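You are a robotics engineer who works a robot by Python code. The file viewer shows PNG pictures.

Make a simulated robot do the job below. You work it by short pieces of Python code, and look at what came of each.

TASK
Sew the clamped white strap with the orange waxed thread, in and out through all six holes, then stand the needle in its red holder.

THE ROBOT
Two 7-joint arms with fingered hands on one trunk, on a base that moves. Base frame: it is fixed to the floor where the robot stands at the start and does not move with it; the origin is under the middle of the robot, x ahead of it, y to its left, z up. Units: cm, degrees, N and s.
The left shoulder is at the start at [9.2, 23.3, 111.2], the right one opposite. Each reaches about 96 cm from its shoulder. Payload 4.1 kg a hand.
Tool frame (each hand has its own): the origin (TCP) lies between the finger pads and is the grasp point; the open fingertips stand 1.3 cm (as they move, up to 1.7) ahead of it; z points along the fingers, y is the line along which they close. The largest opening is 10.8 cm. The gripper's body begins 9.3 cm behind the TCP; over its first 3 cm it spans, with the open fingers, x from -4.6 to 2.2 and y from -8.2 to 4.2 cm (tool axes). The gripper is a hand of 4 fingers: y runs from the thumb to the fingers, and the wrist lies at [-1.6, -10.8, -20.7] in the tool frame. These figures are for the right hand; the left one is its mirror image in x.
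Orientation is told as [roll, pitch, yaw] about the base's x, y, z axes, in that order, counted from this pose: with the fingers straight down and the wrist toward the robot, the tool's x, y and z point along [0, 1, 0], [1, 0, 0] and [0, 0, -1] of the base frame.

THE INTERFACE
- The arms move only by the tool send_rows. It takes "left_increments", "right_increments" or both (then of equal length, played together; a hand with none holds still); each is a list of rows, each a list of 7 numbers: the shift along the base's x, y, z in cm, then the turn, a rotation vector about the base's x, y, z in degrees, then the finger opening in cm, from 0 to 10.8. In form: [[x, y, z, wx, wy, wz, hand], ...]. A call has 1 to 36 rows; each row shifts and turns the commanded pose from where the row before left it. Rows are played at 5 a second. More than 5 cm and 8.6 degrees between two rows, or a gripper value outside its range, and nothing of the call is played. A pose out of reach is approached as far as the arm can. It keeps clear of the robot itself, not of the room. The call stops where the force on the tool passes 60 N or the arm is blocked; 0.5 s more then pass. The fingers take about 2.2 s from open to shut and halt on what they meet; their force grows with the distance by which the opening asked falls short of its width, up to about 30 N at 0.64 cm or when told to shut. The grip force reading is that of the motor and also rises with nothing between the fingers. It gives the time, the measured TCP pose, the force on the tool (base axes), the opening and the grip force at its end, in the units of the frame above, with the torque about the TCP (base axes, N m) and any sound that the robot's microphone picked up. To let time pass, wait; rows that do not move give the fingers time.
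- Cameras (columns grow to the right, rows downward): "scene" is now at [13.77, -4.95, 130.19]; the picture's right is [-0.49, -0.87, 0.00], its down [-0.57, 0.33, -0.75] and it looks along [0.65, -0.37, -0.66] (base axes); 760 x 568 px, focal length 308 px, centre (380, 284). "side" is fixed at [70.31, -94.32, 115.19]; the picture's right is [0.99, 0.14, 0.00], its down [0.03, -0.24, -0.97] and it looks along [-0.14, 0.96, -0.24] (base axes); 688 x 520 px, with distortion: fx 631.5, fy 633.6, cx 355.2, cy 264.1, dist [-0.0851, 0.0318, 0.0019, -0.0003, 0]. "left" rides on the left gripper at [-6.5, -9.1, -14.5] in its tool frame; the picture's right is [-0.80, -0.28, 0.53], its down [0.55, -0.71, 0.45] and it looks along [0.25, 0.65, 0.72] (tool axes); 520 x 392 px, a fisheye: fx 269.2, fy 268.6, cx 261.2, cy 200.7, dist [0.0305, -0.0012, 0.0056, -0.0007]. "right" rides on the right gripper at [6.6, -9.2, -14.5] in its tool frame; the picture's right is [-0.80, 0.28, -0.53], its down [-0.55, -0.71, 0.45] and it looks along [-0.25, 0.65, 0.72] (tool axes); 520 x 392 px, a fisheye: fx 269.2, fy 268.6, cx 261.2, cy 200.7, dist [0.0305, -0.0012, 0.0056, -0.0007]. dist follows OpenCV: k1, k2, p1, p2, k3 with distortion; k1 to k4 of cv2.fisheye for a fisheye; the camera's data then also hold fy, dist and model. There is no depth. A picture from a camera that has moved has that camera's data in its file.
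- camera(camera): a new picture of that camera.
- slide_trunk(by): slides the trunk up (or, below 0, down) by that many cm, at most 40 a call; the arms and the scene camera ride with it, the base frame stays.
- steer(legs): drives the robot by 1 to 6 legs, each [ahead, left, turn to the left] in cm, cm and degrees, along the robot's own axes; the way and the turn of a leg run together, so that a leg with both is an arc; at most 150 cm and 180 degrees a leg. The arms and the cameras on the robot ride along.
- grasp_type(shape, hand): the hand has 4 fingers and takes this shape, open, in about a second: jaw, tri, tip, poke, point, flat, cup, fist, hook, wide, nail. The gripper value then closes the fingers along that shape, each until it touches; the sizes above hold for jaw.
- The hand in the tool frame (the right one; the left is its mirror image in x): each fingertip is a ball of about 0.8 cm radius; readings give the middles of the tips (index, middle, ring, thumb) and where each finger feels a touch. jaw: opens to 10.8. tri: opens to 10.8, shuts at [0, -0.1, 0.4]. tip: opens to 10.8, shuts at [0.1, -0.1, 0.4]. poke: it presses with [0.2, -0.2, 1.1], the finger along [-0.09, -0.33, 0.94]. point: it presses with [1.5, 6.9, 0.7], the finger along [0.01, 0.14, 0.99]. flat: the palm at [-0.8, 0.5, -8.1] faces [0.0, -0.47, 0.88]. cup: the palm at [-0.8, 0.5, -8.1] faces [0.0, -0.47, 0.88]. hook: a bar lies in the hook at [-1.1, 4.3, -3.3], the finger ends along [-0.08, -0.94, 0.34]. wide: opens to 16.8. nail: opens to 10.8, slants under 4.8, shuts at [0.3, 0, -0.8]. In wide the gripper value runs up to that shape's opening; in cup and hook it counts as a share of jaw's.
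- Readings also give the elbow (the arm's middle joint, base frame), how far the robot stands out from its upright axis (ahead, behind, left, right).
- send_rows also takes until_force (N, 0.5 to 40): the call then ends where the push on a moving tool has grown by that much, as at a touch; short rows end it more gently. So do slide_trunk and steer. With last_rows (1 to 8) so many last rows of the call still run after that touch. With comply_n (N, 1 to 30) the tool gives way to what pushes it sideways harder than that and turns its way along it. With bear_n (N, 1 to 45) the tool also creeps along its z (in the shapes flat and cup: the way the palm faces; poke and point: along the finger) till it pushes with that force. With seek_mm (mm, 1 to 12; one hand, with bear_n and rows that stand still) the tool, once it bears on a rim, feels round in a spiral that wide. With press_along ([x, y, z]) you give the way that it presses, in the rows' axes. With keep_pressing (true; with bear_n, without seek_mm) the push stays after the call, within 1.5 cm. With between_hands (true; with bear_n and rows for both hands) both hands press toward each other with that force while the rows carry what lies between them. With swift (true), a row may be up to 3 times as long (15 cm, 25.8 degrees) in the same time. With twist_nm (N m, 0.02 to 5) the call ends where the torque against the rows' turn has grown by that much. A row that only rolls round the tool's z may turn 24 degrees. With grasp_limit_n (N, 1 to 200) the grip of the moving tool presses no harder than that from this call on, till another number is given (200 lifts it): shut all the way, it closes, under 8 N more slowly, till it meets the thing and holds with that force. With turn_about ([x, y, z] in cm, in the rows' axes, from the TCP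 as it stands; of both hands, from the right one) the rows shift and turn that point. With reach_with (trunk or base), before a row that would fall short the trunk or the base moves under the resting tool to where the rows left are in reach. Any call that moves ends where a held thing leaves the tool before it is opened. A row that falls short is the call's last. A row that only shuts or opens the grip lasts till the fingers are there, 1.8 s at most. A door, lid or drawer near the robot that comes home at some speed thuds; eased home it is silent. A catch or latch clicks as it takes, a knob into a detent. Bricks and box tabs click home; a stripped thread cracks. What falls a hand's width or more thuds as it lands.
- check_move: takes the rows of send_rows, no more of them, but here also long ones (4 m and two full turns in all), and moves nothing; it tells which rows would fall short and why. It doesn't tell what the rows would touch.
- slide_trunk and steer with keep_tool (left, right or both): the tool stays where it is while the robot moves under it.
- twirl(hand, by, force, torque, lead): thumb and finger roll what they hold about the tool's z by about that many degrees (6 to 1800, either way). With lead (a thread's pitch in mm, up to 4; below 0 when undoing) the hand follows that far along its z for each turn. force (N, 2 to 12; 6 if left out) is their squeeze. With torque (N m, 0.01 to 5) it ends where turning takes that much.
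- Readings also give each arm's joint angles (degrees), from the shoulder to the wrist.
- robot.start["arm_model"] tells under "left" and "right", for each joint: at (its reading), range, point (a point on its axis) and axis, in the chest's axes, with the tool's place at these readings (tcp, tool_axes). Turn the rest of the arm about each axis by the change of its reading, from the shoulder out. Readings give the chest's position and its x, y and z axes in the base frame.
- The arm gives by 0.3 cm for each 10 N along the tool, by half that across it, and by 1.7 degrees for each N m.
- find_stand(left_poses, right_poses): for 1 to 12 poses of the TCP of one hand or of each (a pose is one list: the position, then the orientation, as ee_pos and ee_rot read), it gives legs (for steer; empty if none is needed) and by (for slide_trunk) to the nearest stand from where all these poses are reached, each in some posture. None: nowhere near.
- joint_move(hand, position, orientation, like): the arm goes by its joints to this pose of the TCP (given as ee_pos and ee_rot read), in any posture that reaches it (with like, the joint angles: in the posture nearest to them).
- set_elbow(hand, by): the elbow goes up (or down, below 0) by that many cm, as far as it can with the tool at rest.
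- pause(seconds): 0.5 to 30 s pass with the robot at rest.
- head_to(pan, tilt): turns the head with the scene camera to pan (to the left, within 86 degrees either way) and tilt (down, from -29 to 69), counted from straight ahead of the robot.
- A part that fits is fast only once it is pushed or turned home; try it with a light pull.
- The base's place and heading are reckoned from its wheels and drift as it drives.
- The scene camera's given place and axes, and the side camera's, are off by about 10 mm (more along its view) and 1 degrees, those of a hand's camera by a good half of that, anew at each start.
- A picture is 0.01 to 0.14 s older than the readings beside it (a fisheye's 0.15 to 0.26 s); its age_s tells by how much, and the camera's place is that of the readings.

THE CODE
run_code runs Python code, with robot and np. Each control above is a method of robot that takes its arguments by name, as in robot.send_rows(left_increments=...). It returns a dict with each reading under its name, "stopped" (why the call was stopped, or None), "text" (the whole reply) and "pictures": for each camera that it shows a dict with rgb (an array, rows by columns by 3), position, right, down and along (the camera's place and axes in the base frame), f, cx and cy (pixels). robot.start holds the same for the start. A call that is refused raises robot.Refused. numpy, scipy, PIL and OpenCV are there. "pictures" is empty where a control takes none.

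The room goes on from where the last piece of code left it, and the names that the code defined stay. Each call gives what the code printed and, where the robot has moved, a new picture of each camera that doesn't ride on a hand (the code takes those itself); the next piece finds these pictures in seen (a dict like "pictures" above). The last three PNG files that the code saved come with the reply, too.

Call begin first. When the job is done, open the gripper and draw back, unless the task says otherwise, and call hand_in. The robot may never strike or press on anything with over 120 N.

Request:
begin()

```text
The code runs in /workdir/runs/start0.
time: 0.0
left_ee_pos: [67.49, 6.82, 115.42]
left_ee_rot: [0.0, 0.1, 0.1]
left_wrist_force: [-0.7, -1.3, -0.1]
left_torque: [-0.04, -0.01, 0.02]
left_gripper_width: 10.75
left_gripper_force: 0.1
left_shape: jaw
left_fingertips: [[-0.92, 6.08, 0.36], [1.01, 6.19, 0.43], [2.76, 6.16, -0.02], [0.67, -6.09, 0.14]]
left_joint angles: [85.0, 33.3, -35.6, 100.2, 55.7, -115.5, 63.7]
left_elbow: [46.57, 32.21, 113.38]
right_ee_pos: [39.76, -39.9, 110.33]
right_ee_rot: [0.1, 0.1, 0.0]
right_wrist_force: [0.9, 0.5, -0.1]
right_torque: [0.0, 0.01, -0.03]
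right_gripper_width: 10.77
right_gripper_force: 0.1
right_shape: jaw
right_fingertips: [[0.88, 6.15, 0.42], [-1.06, 6.2, 0.37], [-2.84, 6.23, 0.01], [-0.71, -6.07, 0.18]]
right_joint angles: [-0.7, 93.6, 43.3, 120.5, -84.6, 93.2, -147.1]
right_elbow: [9.08, -61.93, 113.69]
trunk travel left (down, up): [-60.0, 34.0]
robot x, y, heading: [-0.0, -0.03, 0.2]
stands out: [75.7, 28.9, 39.4, 69.4]
chest position: [0.37, -0.25, 109.39]
chest axes: [[1.0, 0.0, -0.0034], [0.0, 1.0, 0.0016], [0.0034, -0.0016, 1.0]]
head pan, tilt: [-29.6, 40.9]
at 0 s; pictures: scene, side
```

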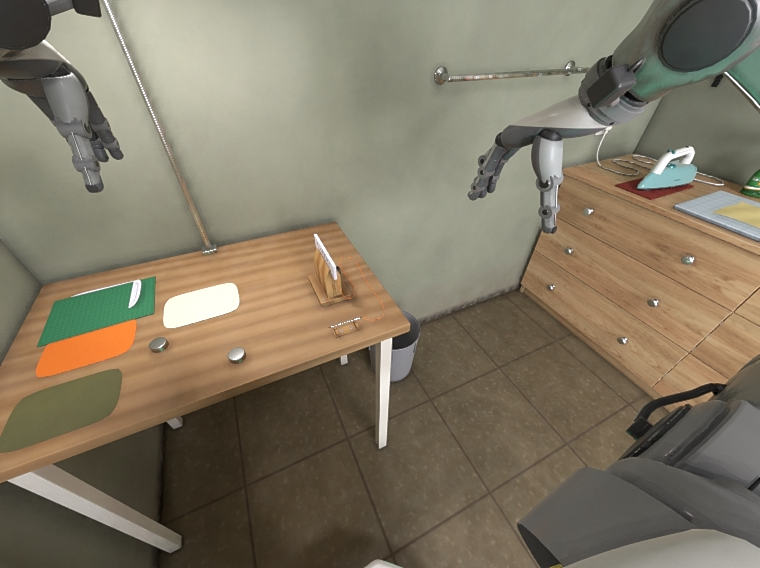

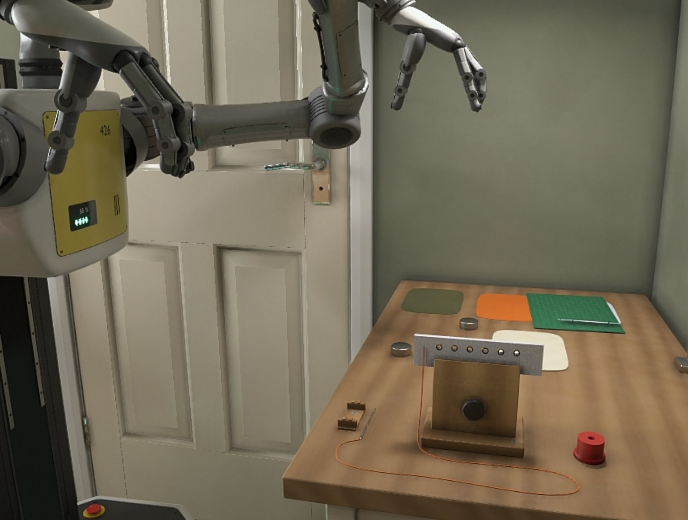

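```python
import cv2, json
from PIL import Image
print(robot.start.keys())
for k,v in robot.start.items():
    if k not in ('pictures','text'): print(k, v)
for k,p in robot.start['pictures'].items():
    print(k,{a:b for a,b in p.items() if a!='rgb'})
def crop(p,box,s,name):
    im=Image.fromarray(p['rgb'] if isinstance(p,dict) else p).crop(box)
    im=im.resize((int(im.width*s),int(im.height*s)),Image.BICUBIC); im.save(name)
P=robot.start['pictures']
crop(P['side'],(300,310,640,520),4,'a.png')
crop(P['scene'],(280,210,430,360),7,'b.png')
```

```text
dict_keys(['stopped', 'text', 'time', 'left_ee_pos', 'left_ee_rot', 'left_wrist_force', 'left_torque', 'left_gripper_width', 'left_gripper_force', 'left_shape', 'left_fingertips', 'left_joint angles', 'left_elbow', 'right_ee_pos', 'right_ee_rot', 'right_wrist_force', 'right_torque', 'right_gripper_width', 'right_gripper_force', 'right_shape', 'right_fingertips', 'right_joint angles', 'right_elbow', 'trunk travel left (down, up)', 'robot x, y, heading', 'stands out', 'chest position', 'chest axes', 'head pan, tilt', 'pictures', 'arm_model'])
stopped None
time 0.0
left_ee_pos [67.49, 6.82, 115.42]
left_ee_rot [0.0, 0.1, 0.1]
left_wrist_force [-0.7, -1.3, -0.1]
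left_torque [-0.04, -0.01, 0.02]
left_gripper_width 10.75
left_gripper_force 0.1
left_shape jaw
left_fingertips [[-0.92, 6.08, 0.36], [1.01, 6.19, 0.43], [2.76, 6.16, -0.02], [0.67, -6.09, 0.14]]
left_joint angles [85.0, 33.3, -35.6, 100.2, 55.7, -115.5, 63.7]
left_elbow [46.57, 32.21, 113.38]
right_ee_pos [39.76, -39.9, 110.33]
right_ee_rot [0.1, 0.1, 0.0]
right_wrist_force [0.9, 0.5, -0.1]
right_torque [0.0, 0.01, -0.03]
right_gripper_width 10.77
right_gripper_force 0.1
right_shape jaw
right_fingertips [[0.88, 6.15, 0.42], [-1.06, 6.2, 0.37], [-2.84, 6.23, 0.01], [-0.71, -6.07, 0.18]]
right_joint angles [-0.7, 93.6, 43.3, 120.5, -84.6, 93.2, -147.1]
right_elbow [9.08, -61.93, 113.69]
trunk travel left (down, up) [-60.0, 34.0]
robot x, y, heading [-0.0, -0.03, 0.2]
stands out [75.7, 28.9, 39.4, 69.4]
chest position [0.37, -0.25, 109.39]
chest axes [[1.0, 0.0, -0.0034], [0.0, 1.0, 0.0016], [0.0034, -0.0016, 1.0]]
head pan, tilt [-29.6, 40.9]
arm_model {'left': {'at': [84.99, 33.32, -35.59, 100.22, 55.75, -115.52, 63.68], 'range': [[-66.0, 170.0], [-23.0, 147.0], [-147.0, 147.0], [2.0, 144.0], [-164.0, 164.0], [-115.0, 115.0], [-172.0, 172.0]], 'point': [[6.63, 16.74, 0.03], [8.79, 23.52, 1.92], [19.78, 26.85, 1.97], [46.15, 32.21, 3.99], [49.85, 24.15, 10.54], [55.76, 8.92, 27.25], [59.1, 8.91, 22.88]], 'axis': [[0.001, -0.9558, -0.294], [0.084, -0.2928, 0.9525], [-0.9569, -0.2902, -0.0048], [0.177, -0.5704, -0.802], [-0.0566, 0.8076, -0.5869], [-0.7125, -0.4445, -0.5429], [-0.6067, 0.0017, 0.7949]], 'slides': [False, False, False, False, False, False, False], 'tcp': [66.71, 7.25, 6.62], 'tool_axes': [[0.0, 1.0, -0.0021], [1.0, 0.0, 0.0061], [0.0061, -0.0021, -1.0]]}, 'right': {'at': [-0.66, 93.63, 43.35, 120.53, -84.6, 93.24, -147.13], 'range': [[-66.0, 170.0], [-23.0,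 147.0], [-147.0, 147.0], [2.0, 144.0], [-164.0, 164.0], [-115.0, 115.0], [-172.0, 172.0]], 'point': [[6.63, -16.39, 0.08], [6.6, -23.75, 0.09], [6.57, -35.21, 0.84], [8.8, -61.82, 4.72], [16.65, -58.73, 11.82], [28.02, -41.06, 22.06], [31.36, -41.07, 17.69]], 'axis': [[-0.001, -0.9549, 0.2971], [-1.0, 0.0034, 0.0075], [-0.0029, -0.9979, 0.0649], [-0.6808, 0.0495, 0.7308], [0.6324, 0.5432, 0.5523], [-0.4321, 0.8391, -0.3306], [0.6062, -0.0012, -0.7953]], 'slides': [False, False, False, False, False, False, False], 'tcp': [38.96, -39.47, 1.42], 'tool_axes': [[-0.0005, 1.0, -0.0019], [1.0, 0.0005, 0.0055], [0.0055, -0.0019, -1.0]]}}
scene {'position': array([ 13.77,  -4.95, 130.19]), 'right': array([-4.945e-01, -8.692e-01,  3.000e-04]), 'down': array([-0.5719,  0.3251, -0.7532]), 'along': array([ 0.6546, -0.3726, -0.6578]), 'f': 308.2, 'cx': 380.0, 'cy': 284.0, 'age_s': 0.062}
right {'position': array([ 30.49, -33.35, 124.65]), 'right': array([ 0.2858, -0.7984,  0.5301]), 'down': array([-0.706 , -0.5494, -0.4469]), 'along': array([ 0.648 , -0.2465, -0.7206]), 'f': 269.2, 'cx': 261.2, 'cy': 200.7, 'fy': 268.6, 'dist': array([ 0.0305, -0.0012,  0.0056, -0.0007]), 'model': 'fisheye', 'age_s': 0.166}
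left {'position': array([ 58.47,   0.38, 129.93]), 'right': array([-0.2842, -0.7973, -0.5325]), 'down': array([-0.7065,  0.5497, -0.4459]), 'along': array([ 0.6481,  0.2495, -0.7195]), 'f': 269.2, 'cx': 261.2, 'cy': 200.7, 'fy': 268.6, 'dist': array([ 0.0305, -0.0012,  0.0056, -0.0007]), 'model': 'fisheye', 'age_s': 0.21}
side {'position': array([ 70.31, -94.32, 115.19]), 'right': array([0.9897, 0.1431, 0.    ]), 'down': array([ 0.0349, -0.2413, -0.9698]), 'along': array([-0.1388,  0.9598, -0.2438]), 'f': 631.5, 'cx': 355.2, 'cy': 264.1, 'fy': 633.6, 'dist': array([-0.0851,  0.0318,  0.0019, -0.0003,  0.    ]), 'model': 'radial', 'age_s': 0.068}
at 0 s; pictures: a.png, b.png
```

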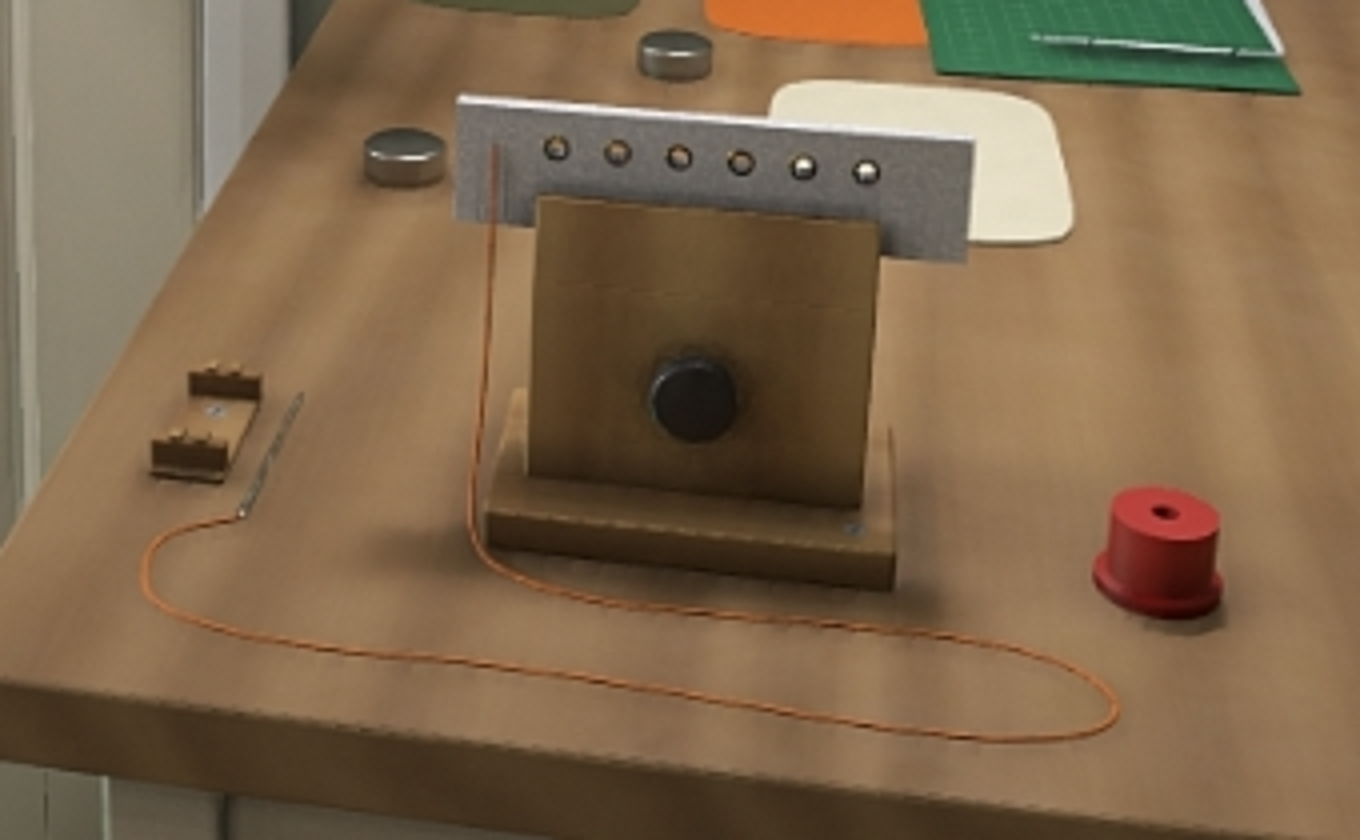

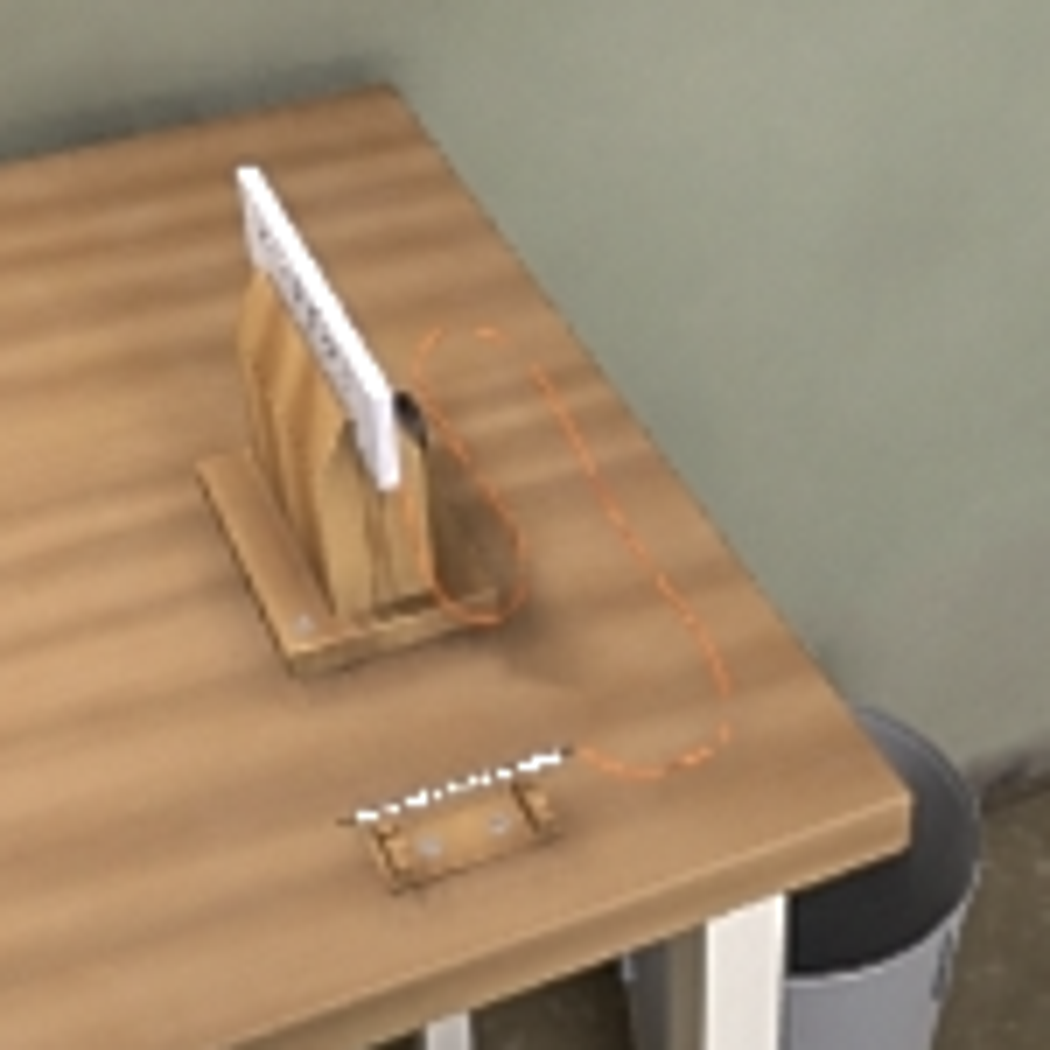

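```python
from scipy.spatial.transform import Rotation as Rot
np.set_printoptions(precision=2,suppress=True,linewidth=150)
def Kof(p): return np.array([[p['f'],0,p['cx']],[0,p.get('fy',p['f']),p['cy']],[0,0,1.]])
def Rof(p): return np.array([p['right'],p['down'],p['along']],float)
def ray(p,uv):
    uv=np.array(uv,float).reshape(1,1,2); m=p.get('model')
    if m=='fisheye': n=cv2.fisheye.undistortPoints(uv,Kof(p),np.array(p['dist'],float))[0,0]
    elif m=='radial': n=cv2.undistortPoints(uv,Kof(p),np.array(p['dist'],float))[0,0]
    else: n=np.array([(uv[0,0,0]-p['cx'])/p['f'],(uv[0,0,1]-p['cy'])/p['f']])
    d=Rof(p).T@np.array([n[0],n[1],1.]); return np.array(p['position'],float),d/np.linalg.norm(d)
def proj(p,X):
    X=np.atleast_2d(np.array(X,float)); c=(X-p['position'])@Rof(p).T; m=p.get('model')
    if m=='fisheye':
        r=np.hypot(c[:,0],c[:,1])+1e-12; th=np.arctan2(r,c[:,2]); k=p['dist']
        td=th*(1+k[0]*th**2+k[1]*th**4+k[2]*th**6+k[3]*th**8)
        return np.c_[p['cx']+p['f']*td*c[:,0]/r,p['cy']+p['fy']*td*c[:,1]/r]
    d=np.array(p['dist'],float) if m=='radial' else np.zeros(5)
    return cv2.projectPoints(c,np.zeros(3),np.zeros(3),Kof(p),d)[0][:,0]
def tri(*obs):
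    A=np.zeros((3,3));b=np.zeros(3);rs=[ray(p,uv) for p,uv in obs]
    for o,d in rs:
        M=np.eye(3)-np.outer(d,d);A+=M;b+=M@o
    X=np.linalg.solve(A,b)
    return X,np.array([np.linalg.norm(np.cross(X-o,d)) for o,d in rs])
def onplane(p,uv,val,ax=2):
    o,d=ray(p,uv); return o+d*(val-o[ax])/d[ax]
S=lambda x,y:(P['side'],(300+x/4-.5,310+y/4-.5)); C=lambda x,y:(P['scene'],(280+x/7-.5,210+y/7-.5))
print('strap near top',tri(S(458,98),C(392,390)))
print('strap far top',tri(S(975,141),C(255,168)))
print('strap near bot',tri(S(455,220),C(398,485)))
print('needle eye',tri(S(241,516),C(570,752)))
print('needle tip',tri(S(302,394),C(340,822)))
print('table corner',tri((P['side'],(283,478)),C(910,795)))
print('thread far',tri(S(1117,708),C(460,328)))
for z in (74,75,76): print(z,onplane(*S(1160,590),z),onplane(*S(241,516),z),onplane(*C(570,752),z))
Image.fromarray(P['left']['rgb']).resize((1040,784)).save('a.png');Image.fromarray(P['right']['rgb']).resize((1040,784)).save('b.png')
```

```text
strap near top (array([ 66.7 , -23.21,  88.35]), array([0.6, 0.6]))
strap far top (array([ 81.74, -24.32,  88.17]), array([0.57, 0.57]))
strap near bot (array([ 66.7 , -23.02,  84.4 ]), array([0.57, 0.57]))
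needle eye (array([ 60.54, -25.85,  75.6 ]), array([0.52, 0.52]))
needle tip (array([ 61.49, -17.75,  75.66]), array([0.54, 0.54]))
table corner (array([ 53.23, -35.01,  75.34]), array([0.49, 0.49]))
thread far (array([ 85.22, -33.09,  75.58]), array([0.63, 0.63]))
74 [ 88.93 -23.19  74.  ] [ 60.5  -22.39  74.  ] [ 61.27 -26.57  74.  ]
75 [ 88.48 -24.92  75.  ] [ 60.74 -24.14  75.  ] [ 60.42 -26.19  75.  ]
76 [ 88.02 -26.65  76.  ] [ 60.98 -25.88  76.  ] [ 59.58 -25.8   76.  ]
at 0 s; pictures: a.png, b.png
```

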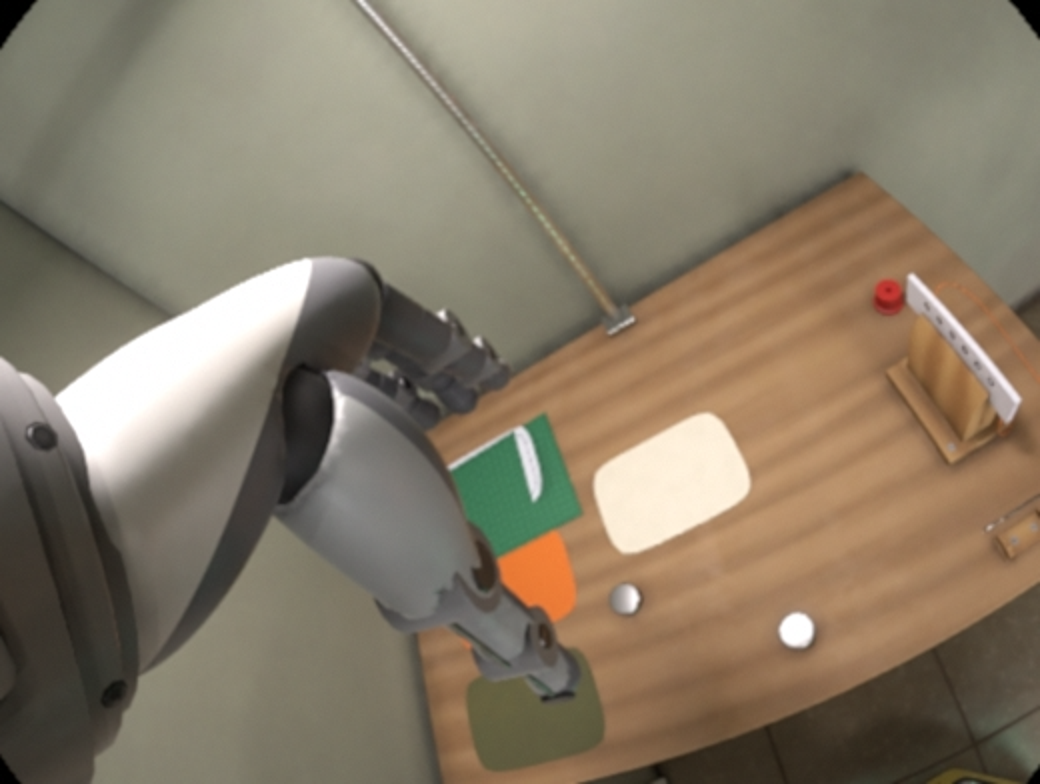

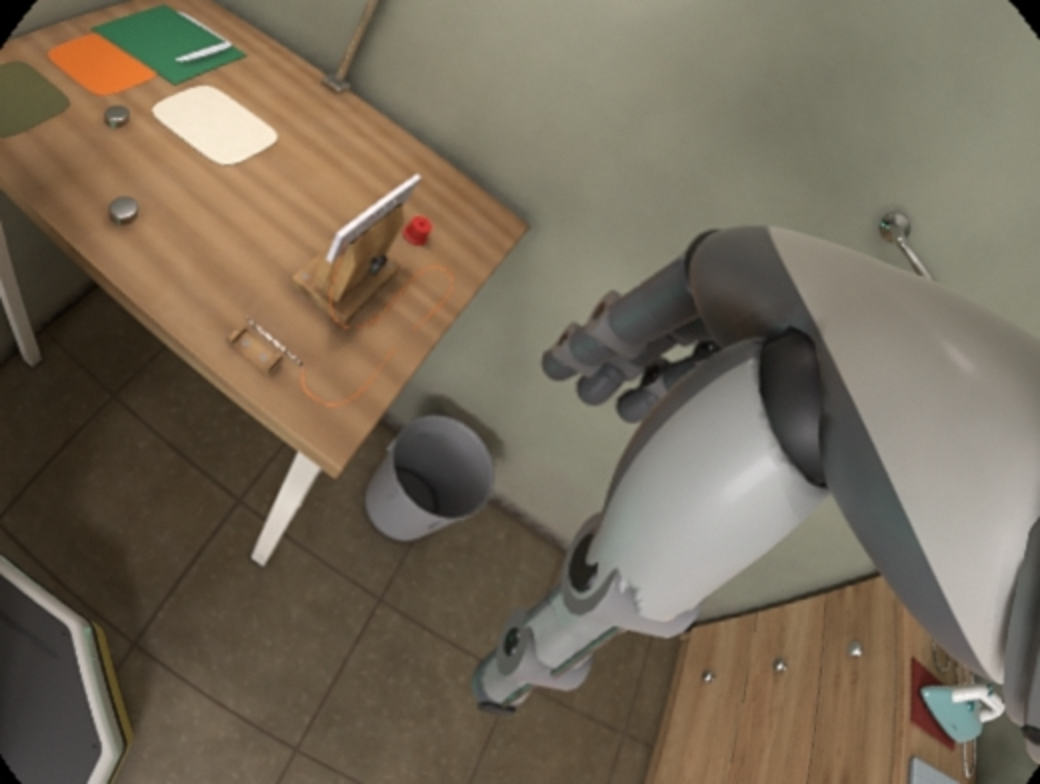

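```python
R_=lambda x,y:(P['right'],(x/2,y/2))
print('leg foot',onplane(*R_(260,562),0),onplane(P['scene'],(381,447),0))
print('bin',onplane(*R_(415,515),0))
for z in (15,25,35): print('base corner',z,onplane(*R_(100,625),z),onplane(*R_(135,735),z),onplane(P['side'],(188,519),z))
print('table far corner',onplane(*R_(527,226),75.3),onplane(P['scene'],(335,222),75.3))
print('drawers',onplane(P['scene'],(520,290),0),onplane(P['scene'],(655,390),0))
print('holder',tri(R_(418,222),S(1163,512)))
print('lamp',tri((P['left'],(310,160)),(P['scene'],(209,250))), tri((P['left'],(180,1)),(P['scene'],(120,35))))
r=robot.head_to(pan=-20,tilt=66); a=robot.camera(camera='scene')['pictures']['scene']; Image.fromarray(a['rgb']).save('a.png')
r=robot.head_to(pan=-80,tilt=45); a=robot.camera(camera='scene')['pictures']['scene']; Image.fromarray(a['rgb']).save('b.png')
r=robot.head_to(pan=0,tilt=20)
print(r['text'])
```

```text
leg foot [ 58.36 -32.97   0.  ] [ 56.98 -30.03   0.  ]
bin [ 89.21 -60.58   0.  ]
base corner 15 [ 27.66 -13.06  15.  ] [ 13.77 -28.08  15.  ] [ 9.12 34.42 15.  ]
base corner 25 [ 27.92 -14.91  25.  ] [ 15.3  -28.56  25.  ] [15.23 21.57 25.  ]
base corner 35 [ 28.18 -16.76  35.  ] [ 16.82 -29.04  35.  ] [21.33  8.72 35.  ]
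table far corner [108.11 -39.3   75.3 ] [105.03 -38.67  75.3 ]
drawers [  94.87 -152.33    0.  ] [  16.14 -152.15    0.  ]
holder (array([ 88.1 , -25.95,  78.25]), array([0.12, 0.12]))
lamp (array([111.25,   2.  ,  73.76]), array([0.3, 0.3])) (array([104.16,   1.24, 126.91]), array([0.54, 0.54]))
time: 4.9
left_ee_pos: [67.44, 6.8, 115.43]
left_ee_rot: [0.0, 0.2, 0.1]
left_wrist_force: [0.3, -0.1, 0.1]
left_torque: [-0.02, 0.01, 0.05]
left_gripper_width: 10.75
left_gripper_force: 0.1
left_shape: jaw
left_fingertips: [[-0.92, 6.08, 0.36], [1.01, 6.19, 0.43], [2.76, 6.16, -0.02], [0.67, -6.09, 0.14]]
left_joint angles: [85.0, 33.3, -35.6, 100.2, 55.8, -115.6, 63.7]
left_elbow: [46.57, 32.21, 113.38]
right_ee_pos: [39.76, -39.9, 110.32]
right_ee_rot: [0.1, 0.1, 0.0]
right_wrist_force: [-0.2, 0.2, -0.1]
right_torque: [-0.01, 0.02, 0.02]
right_gripper_width: 10.77
right_gripper_force: 0.0
right_shape: jaw
right_fingertips: [[0.88, 6.15, 0.42], [-1.06, 6.2, 0.37], [-2.84, 6.23, 0.01], [-0.71, -6.07, 0.18]]
right_joint angles: [-0.7, 93.6, 43.3, 120.5, -84.6, 93.2, -147.1]
right_elbow: [8.89, -61.93, 113.95]
trunk travel left (down, up): [-60.0, 34.0]
robot x, y, heading: [-0.0, -0.03, 0.2]
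stands out: [75.6, 28.9, 39.3, 69.4]
chest position: [0.37, -0.25, 109.39]
chest axes: [[1.0, 0.0, -0.0034], [0.0, 1.0, 0.0016], [0.0034, -0.0016, 1.0]]
head pan, tilt: [-0.1, 20.0]
at 5 s; pictures: scene, side, a.png, b.png
```

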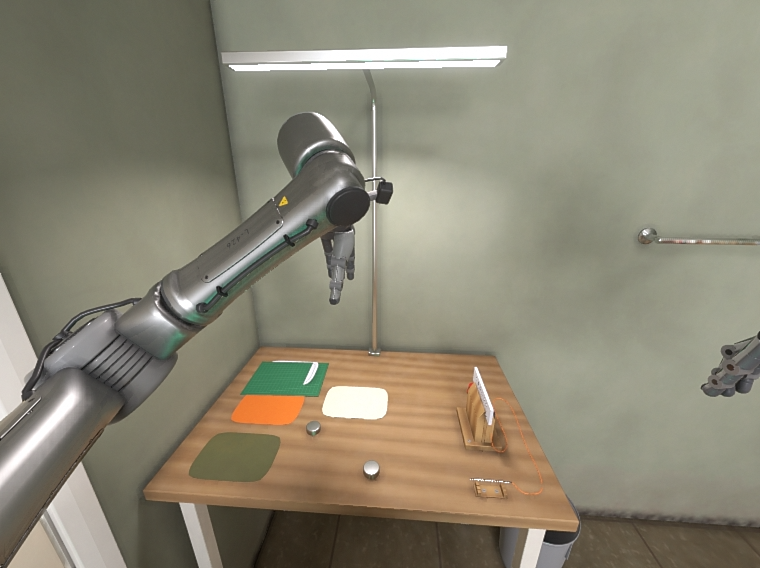

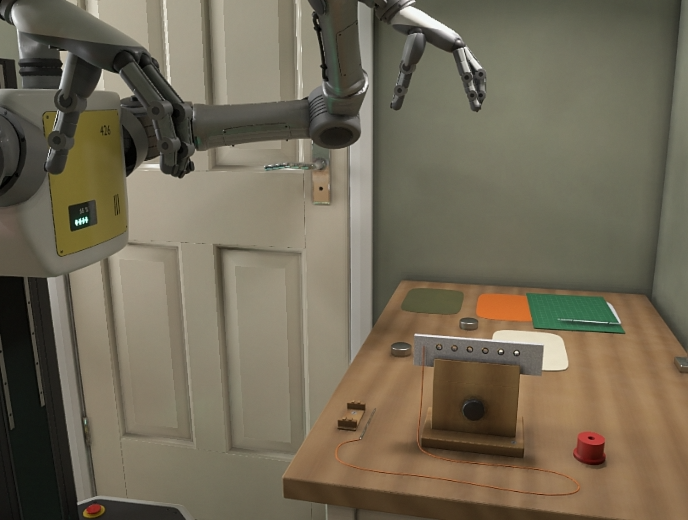

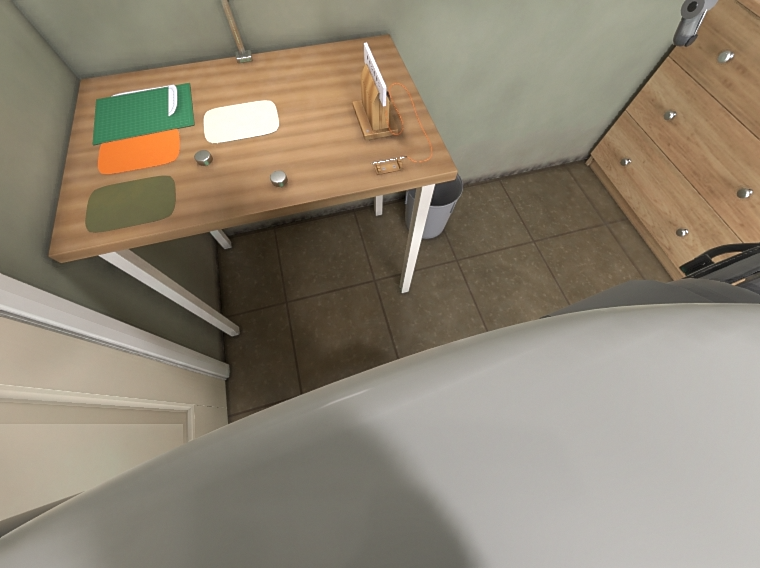

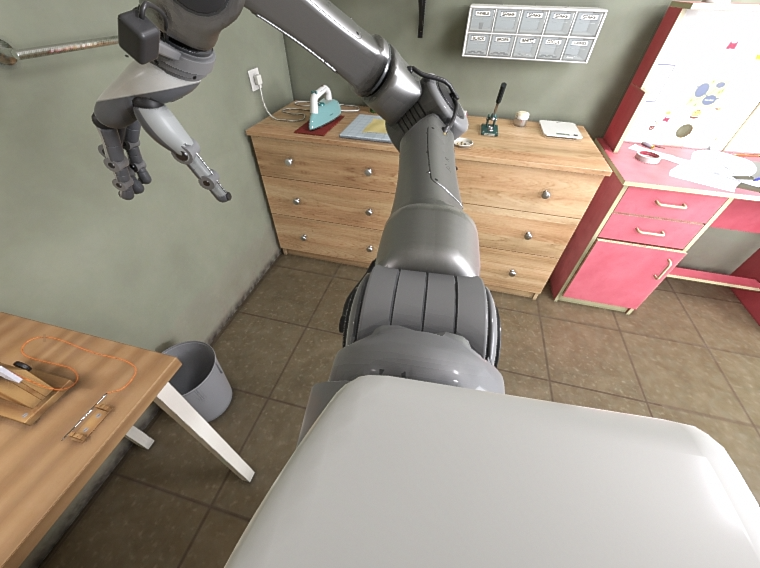

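```python
from scipy.optimize import least_squares
R0=np.array([[0,1,0],[1,0,0],[0,0,-1.]]).T
def RM(e): return Rot.from_euler('xyz',e,degrees=True).as_matrix()@R0
def EU(R): return Rot.from_matrix(R@R0.T).as_euler('xyz',degrees=True)
def rv(v): return Rot.from_rotvec(np.array(v,float),degrees=True).as_matrix()
ST={'r':r}
GR={'left':10.8,'right':10.8}
def upd(r): ST['r']=r; return r
def pose(h,r=None):
    r=r or ST['r']; return np.array(r[h+'_ee_pos'],float),RM(r[h+'_ee_rot'])
AM=robot.start['arm_model']
def fk(h,q,pts=False):
    m=AM[h]; R=np.eye(3); t=np.zeros(3); out=[]
    for i in range(7):
        a=np.array(m['axis'][i]);p=np.array(m['point'][i]); out.append(R@p+t)
        Ri=rv(a/np.linalg.norm(a)*(q[i]-m['at'][i])); t=t+R@(p-Ri@p); R=R@Ri
    X=R@np.array(m['tcp'])+t; Rt=R@np.array(m['tool_axes']).T
    return (X,Rt,np.array(out)) if pts else (X,Rt)
def ik(h,X,R,chest,q0,w=0.002):
    rg=np.array(AM[h]['range']); mid=rg.mean(1); half=(rg[:,1]-rg[:,0])/2
    def f(q):
        x,r=fk(h,q); return np.r_[x+chest-X,Rot.from_matrix(r@R.T).as_rotvec()*30,w*100*((q-mid)/half)**3]
    s=least_squares(f,np.clip(q0,rg[:,0]+.1,rg[:,1]-.1),bounds=(rg[:,0],rg[:,1]),max_nfev=60)
    return s.x,np.linalg.norm(s.fun[:6])
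def show(r=None):
    r=r or ST['r']
    print('t',r['time'],'stopped',r['stopped'])
    for h in('left','right'):
        print(' ',h,r[h+'_ee_pos'],r[h+'_ee_rot'],'F',r[h+'_wrist_force'],'w',r[h+'_gripper_width'],'gf',r[h+'_gripper_force'],r[h+'_shape'],'q',r[h+'_joint angles'],'elb',r[h+'_elbow'])
def rows_to(h,X=None,R=None,g=None,n=None,step=3.,astep=6.):
    p,Rc=pose(h); d=np.zeros(3) if X is None else np.array(X,float)-p
    w=np.zeros(3) if R is None else Rot.from_matrix(R@Rc.T).as_rotvec(degrees=True)
    k=n or max(1,int(np.ceil(max(np.linalg.norm(d)/step,np.linalg.norm(w)/astep))))
    g=GR[h] if g is None else g
    return [list(map(float,np.r_[d/k,w/k,g])) for _ in range(k)]
def send(rows,**kw):
    n=len(next(iter(rows.values())))
    for i in range(0,n,36):
        r=upd(robot.send_rows(**{h+'_increments':v[i:i+36] for h,v in rows.items()},**kw))
        for h,v in rows.items(): GR[h]=v[i:i+36][-1][6]
        if r['stopped']: print('STOPPED:',r['stopped']); break
    return r
def go(h,X=None,R=None,g=None,step=3.,astep=6.,n=None,**kw):
    return send({h:rows_to(h,X,R,g,n,step,astep)},**kw)
def go2(L,Rr,step=3.,astep=6.,**kw):
    n=max(len(rows_to('left',*L,step=step,astep=astep)),len(rows_to('right',*Rr,step=step,astep=astep)))
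    return send({'left':rows_to('left',*L,n=n),'right':rows_to('right',*Rr,n=n)},**kw)
def cam(c):
    r=robot.camera(camera=c); p=r['pictures'][c]; p=dict(p); p['name']=c; p['st']={k:v for k,v in ST['r'].items() if k not in('pictures','text')}; return p
th=[(495,150),(487,350),(473,500),(490,560),(580,595),(750,617),(950,637),(1060,662),(1117,708),(1080,735),(1000,740),(800,715),(600,680),(400,655),(250,635),(160,600),(148,560),(180,527),(241,516)]
pts=np.array([onplane(*S(*t),75.4) for t in th[3:]]); print(pts, np.linalg.norm(np.diff(pts,axis=0),axis=1).sum()+13)
sc=seen['scene']
print('table corners',[onplane(sc,u,75.3) for u in [(145,491),(260,348),(496,357),(578,522)]])
for x in (70,80,90): print('lamp',onplane(sc,(225,62),x,0),onplane(sc,(505,58),x,0))
print(robot.camera(camera='side').keys())
```

```text
[[ 68.58 -26.37  75.4 ]
 [ 71.27 -27.98  75.4 ]
 [ 76.15 -28.54  75.4 ]
 [ 81.77 -28.9   75.4 ]
 [ 84.69 -29.83  75.4 ]
 [ 85.87 -31.94  75.4 ]
 [ 84.64 -33.34  75.4 ]
 [ 82.47 -33.82  75.4 ]
 [ 77.24 -33.3   75.4 ]
 [ 71.86 -32.31  75.4 ]
 [ 66.29 -31.82  75.4 ]
 [ 61.99 -31.39  75.4 ]
 [ 59.16 -29.94  75.4 ]
 [ 58.43 -27.81  75.4 ]
 [ 59.07 -25.76  75.4 ]
 [ 60.83 -24.84  75.4 ]] 66.45913391862064
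table corners [array([58.86, 45.67, 75.3 ]), array([110.6 ,  42.01,  75.3 ]), array([104.63, -39.21,  75.3 ]), array([ 52.94, -35.41,  75.3 ])]
lamp [ 70.    22.4  148.98] [ 70.   -18.71 149.44]
lamp [ 80.    26.61 151.78] [ 80.   -22.14 152.32]
lamp [ 90.    30.82 154.57] [ 90.   -25.57 155.2 ]
dict_keys(['stopped', 'text', 'taken', 'pictures'])
at 5 s; pictures: none, as the robot has not moved
```

```python
rng=np.random.default_rng(0)
def multi(h,X,R,chest,n=14):
    rg=np.array(AM[h]['range']); sols=[]
    for i in range(n):
        q,e=ik(h,np.array(X,float),R,np.array(chest,float),rng.uniform(rg[:,0],rg[:,1]))
        if e<0.1 and not any(np.abs(q-s).max()<25 for s in sols): sols.append(q)
    return sols
ch=[0.4,0,109.4]
for h,s in(('right',-1),('left',1)):
    for e in ([0,0,0],[-s*35,-20,0],[-s*35,-40,0],[0,-60,0]):
        print(h,e,'toolz',RM(e)[:,2])
        for q in multi(h,[62,s*2,87],RM(e),ch):
            print('    ',np.round(q),'elbow',fk(h,q,True)[2][3]+ch)
```

```text
right [0, 0, 0] toolz [ 0.  0. -1.]
     [ 101.   42. -106.  120.   51.  -66.  113.] elbow [ 44.6  -34.26 121.59]
     [ 101.   41.  -96.  100. -115.   65.  -90.] elbow [ 44.88 -32.99 121.96]
right [35, -20, 0] toolz [ 0.28  0.57 -0.77]
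     [ 28.  27. -39. 124.   9. -65.  71.] elbow [ 28.41 -37.57  80.28]
     [ 47.  48. -66. 123.   2. -55. 106.] elbow [ 34.57 -46.56  93.65]
     [  42.   43.  -37.  117. -151.   56. -106.] elbow [ 33.78 -45.39  91.04]
right [35, -40, 0] toolz [ 0.53  0.57 -0.63]
     [ 23.  30. -46. 119. -19. -43.  81.] elbow [ 24.86 -40.02  79.31]
     [ 77.  53. -92. 127. 163.  64. -46.] elbow [ 41.24 -44.32 109.7 ]
     [  19.   23.  -17.  119. -161.   43. -142.] elbow [ 22.81 -36.7   76.75]
     [   9.  -13.    7.  115. -146.   53.  165.] elbow [ 16.04 -15.24  73.07]
right [0, -60, 0] toolz [ 0.87  0.   -0.5 ]
     [ 42.  29. -76. 110. -51. -86.  93.] elbow [ 34.46 -36.53  84.87]
     [ 17.  11. -47. 107. -65. -57.  72.] elbow [ 21.21 -28.17  73.91]
     [ 118.   -4. -140.  111. -148.  106.   -8.] elbow [ 41.04  -3.62 121.37]
     [  26.   21.  -45.  127.  134.   71. -122.] elbow [ 26.84 -34.13  77.91]
left [0, 0, 0] toolz [ 0.  0. -1.]
     [ 88.  42. -91. 119.  48. -79. 104.] elbow [ 45.16  36.75 113.96]
     [ 37. -23.   8. 114. 153. 107. 172.] elbow [28.89  7.03 82.16]
     [  54.   23.  -49.  114.   26. -108.   71.] elbow [41.04 31.45 90.86]
     [  43.    3.  -32.  109.    3. -114.   45.] elbow [35.79 20.99 83.09]
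     [ 101.   40.  -96.   99. -115.   65.  -90.] elbow [ 44.96  33.01 121.93]
left [-35, -20, 0] toolz [ 0.28 -0.57 -0.77]
     [ 33.  34. -46. 124.   8. -62.  81.] elbow [30.51 41.33 83.72]
     [  48.   48.  -46.  117. -153.   54.  -96.] elbow [35.64 46.81 95.23]
left [-35, -40, 0] toolz [ 0.53 -0.57 -0.63]
     [ 23.  29. -45. 119. -18. -43.  79.] elbow [24.67 39.55 78.71]
     [  19.   22.  -17.  119. -161.   43. -142.] elbow [22.93 36.7  76.6 ]
     [   9.  -13.    6.  115. -147.   53.  166.] elbow [16.05 15.32 73.07]
     [ 77.  52. -92. 127. 164.  64. -47.] elbow [ 41.38  44.45 109.47]
left [0, -60, 0] toolz [ 0.87  0.   -0.5 ]
     [ 118.   -4. -140.  111. -148.  106.   -9.] elbow [ 40.97   3.91 121.36]
     [ 21.  14. -51. 107. -63. -62.  75.] elbow [23.35 30.11 74.95]
     [  26.   21.  -45.  126.  134.   71. -122.] elbow [26.92 34.1  77.76]
     [ -3. -22. -11. 120. 164.  22. 172.] elbow [ 8.33  9.5  73.92]
     [ 55.  32. -90. 111. -42. -96. 103.] elbow [39.64 36.82 91.44]
     [ 60.  34. -79. 125. 146. 102. -92.] elbow [41.93 36.71 95.7 ]
at 5 s; pictures: none, as the robot has not moved
```

```python
r=go2(([55,26,108],RM([-30,-20,0])),([52,-26,108],RM([30,-20,0])),step=2.5,astep=4); show()
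r=upd(robot.steer(legs=[[2,-19,-4]])); show(); print(r['robot x, y, heading'],r['chest position'])
r=upd(robot.head_to(pan=0,tilt=35))
for sh in ('tip','tri','nail'):
    r=upd(robot.grasp_type(shape=sh,hand='right')); print(sh,r['right_fingertips'],r['right_gripper_width'])
    for g in (3,1.5,0.2):
        r=go('right',g=g,n=3); print(g,r['right_fingertips'],r['right_gripper_width'],r['right_gripper_force'])
    a=cam('right'); Image.fromarray(a['rgb']).resize((1040,784),Image.BICUBIC).save(sh+'.png')
print(r['text'])
```

```text
STOPPED: stopped in row 5 (left hand): the arm was blocked (forearm on something outside); the commanded pose is now the measured one
t 6.2 stopped stopped in row 5 (left hand): the arm was blocked (forearm on something outside); the commanded pose is now the measured one
  left [63.8, 11.9, 113.53] [-8.2, -6.2, -1.3] F [-0.1, 0.0, 0.8] w 10.75 gf 0.1 jaw q [77.4, 49.4, -34.9, 118.5, 62.7, -103.2, 72.4] elb [42.04, 42.75, 111.58]
  right [43.13, -35.86, 109.65] [8.3, -5.6, 1.2] F [-0.5, 0.2, -0.6] w 10.78 gf 0.1 jaw q [1.5, 95.0, 36.3, 121.3, -83.6, 79.6, -142.1] elb [9.7, -62.11, 114.2]
t 7.9 stopped None
  left [65.68, -11.39, 113.55] [-8.4, -6.3, -5.4] F [0.8, -0.1, 0.1] w 10.75 gf 0.0 jaw q [77.4, 49.5, -35.0, 118.6, 62.5, -103.1, 72.4] elb [46.6, 20.51, 111.46]
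  right [41.61, -57.6, 109.86] [8.1, -5.5, -2.9] F [-1.2, 0.5, -0.1] w 10.78 gf 0.1 jaw q [1.6, 95.3, 36.1, 121.3, -83.5, 79.5, -142.0] elb [6.3, -81.39, 114.24]
[1.21, -19.13, -4.0] [1.55, -18.95, 108.66]
tip [[-0.01, 6.12, 0.23], [-1.05, -0.32, -4.55], [-2.65, -0.8, -5.72], [-0.71, -6.07, 0.18]] 10.08
3 [[0.03, 2.15, 0.55], [-1.06, -0.41, -5.09], [-2.76, -0.82, -5.89], [-0.06, -2.29, 0.33]] 2.95 0.0
1.5 [[0.15, 1.42, 0.34], [-0.98, -0.45, -4.96], [-2.72, -0.68, -5.91], [0.0, -1.62, 0.33]] 1.56 0.1
0.2 [[0.24, 0.19, 0.38], [-0.86, -0.4, -5.66], [-2.7, -0.75, -6.59], [0.23, -0.59, 0.28]] 0.0 29.6
tri [[0.78, 5.84, 0.4], [-0.98, 5.49, 0.38], [-2.69, -0.88, -5.94], [-0.55, -5.45, 0.4]] 10.03
3 [[0.88, 2.14, 0.42], [-0.89, 2.17, 0.4], [-2.74, -0.7, -6.02], [-0.12, -2.28, 0.28]] 3.04 0.1
1.5 [[0.91, 1.48, 0.41], [-0.97, 1.38, 0.35], [-2.77, -0.82, -6.01], [-0.01, -1.31, 0.31]] 1.37 0.0
0.2 [[1.3, 0.42, 0.38], [-1.07, -1.18, -0.48], [-2.71, -0.71, -6.43], [0.38, 0.71, -0.24]] 0.0 30.2
nail [[0.22, 5.99, 0.39], [-1.02, -0.58, -5.14], [-2.68, -0.71, -6.06], [-0.62, -5.45, 0.44]] 10.27
3 [[0.07, 2.27, -0.71], [-0.91, -0.52, -5.05], [-2.74, -0.88, -5.98], [0.06, -2.33, -0.84]] 2.92 0.0
1.5 [[0.23, 1.44, -0.7], [-0.91, -0.52, -5.05], [-2.66, -0.66, -5.93], [0.09, -1.64, -0.9]] 1.62 0.1
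0.2 [[0.46, 0.31, -0.77], [-0.86, -0.45, -5.85], [-2.73, -0.65, -6.6], [0.42, -0.54, -1.0]] 0.0 29.9
time: 28.9
left_ee_pos: [65.79, -11.83, 113.48]
left_ee_rot: [-8.2, -6.3, -5.5]
left_wrist_force: [0.0, 0.7, -0.5]
left_mean force: [0.02, -0.02, -0.02]
left_torque: [0.0, 0.02, 0.04]
left_gripper_width: 10.75
left_gripper_force: 0.1
left_shape: jaw
left_fingertips: [[-0.92, 6.08, 0.36], [1.01, 6.19, 0.43], [2.76, 6.16, -0.02], [0.67, -6.09, 0.14]]
left_joint angles: [77.5, 49.3, -35.1, 118.6, 62.5, -103.2, 72.5]
left_elbow: [46.53, 20.59, 111.4]
right_ee_pos: [41.48, -57.75, 109.72]
right_ee_rot: [8.3, -5.2, -3.1]
right_wrist_force: [0.1, 0.0, 0.9]
right_mean force: [0.01, 0.06, -0.03]
right_torque: [-0.03, -0.01, 0.01]
right_gripper_width: 0.0
right_gripper_force: 29.9
right_shape: nail
right_fingertips: [[0.46, 0.31, -0.77], [-0.86, -0.45, -5.85], [-2.73, -0.65, -6.6], [0.42, -0.54, -1.0]]
right_joint angles: [1.6, 95.1, 36.4, 121.4, -83.4, 79.9, -141.9]
right_elbow: [6.42, -81.44, 114.28]
right joints allow a turn about the tool's z of: [340.0, -20.0]
trunk travel left (down, up): [-59.5, 34.5]
robot x, y, heading: [1.22, -19.12, -4.0]
stands out: [71.7, 28.9, 50.7, 69.3]
chest position: [1.61, -19.27, 108.78]
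chest axes: [[0.9973, -0.0737, -0.0032], [0.0737, 0.9973, 0.0011], [0.0031, -0.0013, 1.0]]
head pan, tilt: [0.0, 35.1]
stops so far: 1
at 29 s; pictures: scene, side, tip.png, tri.png, nail.png
```

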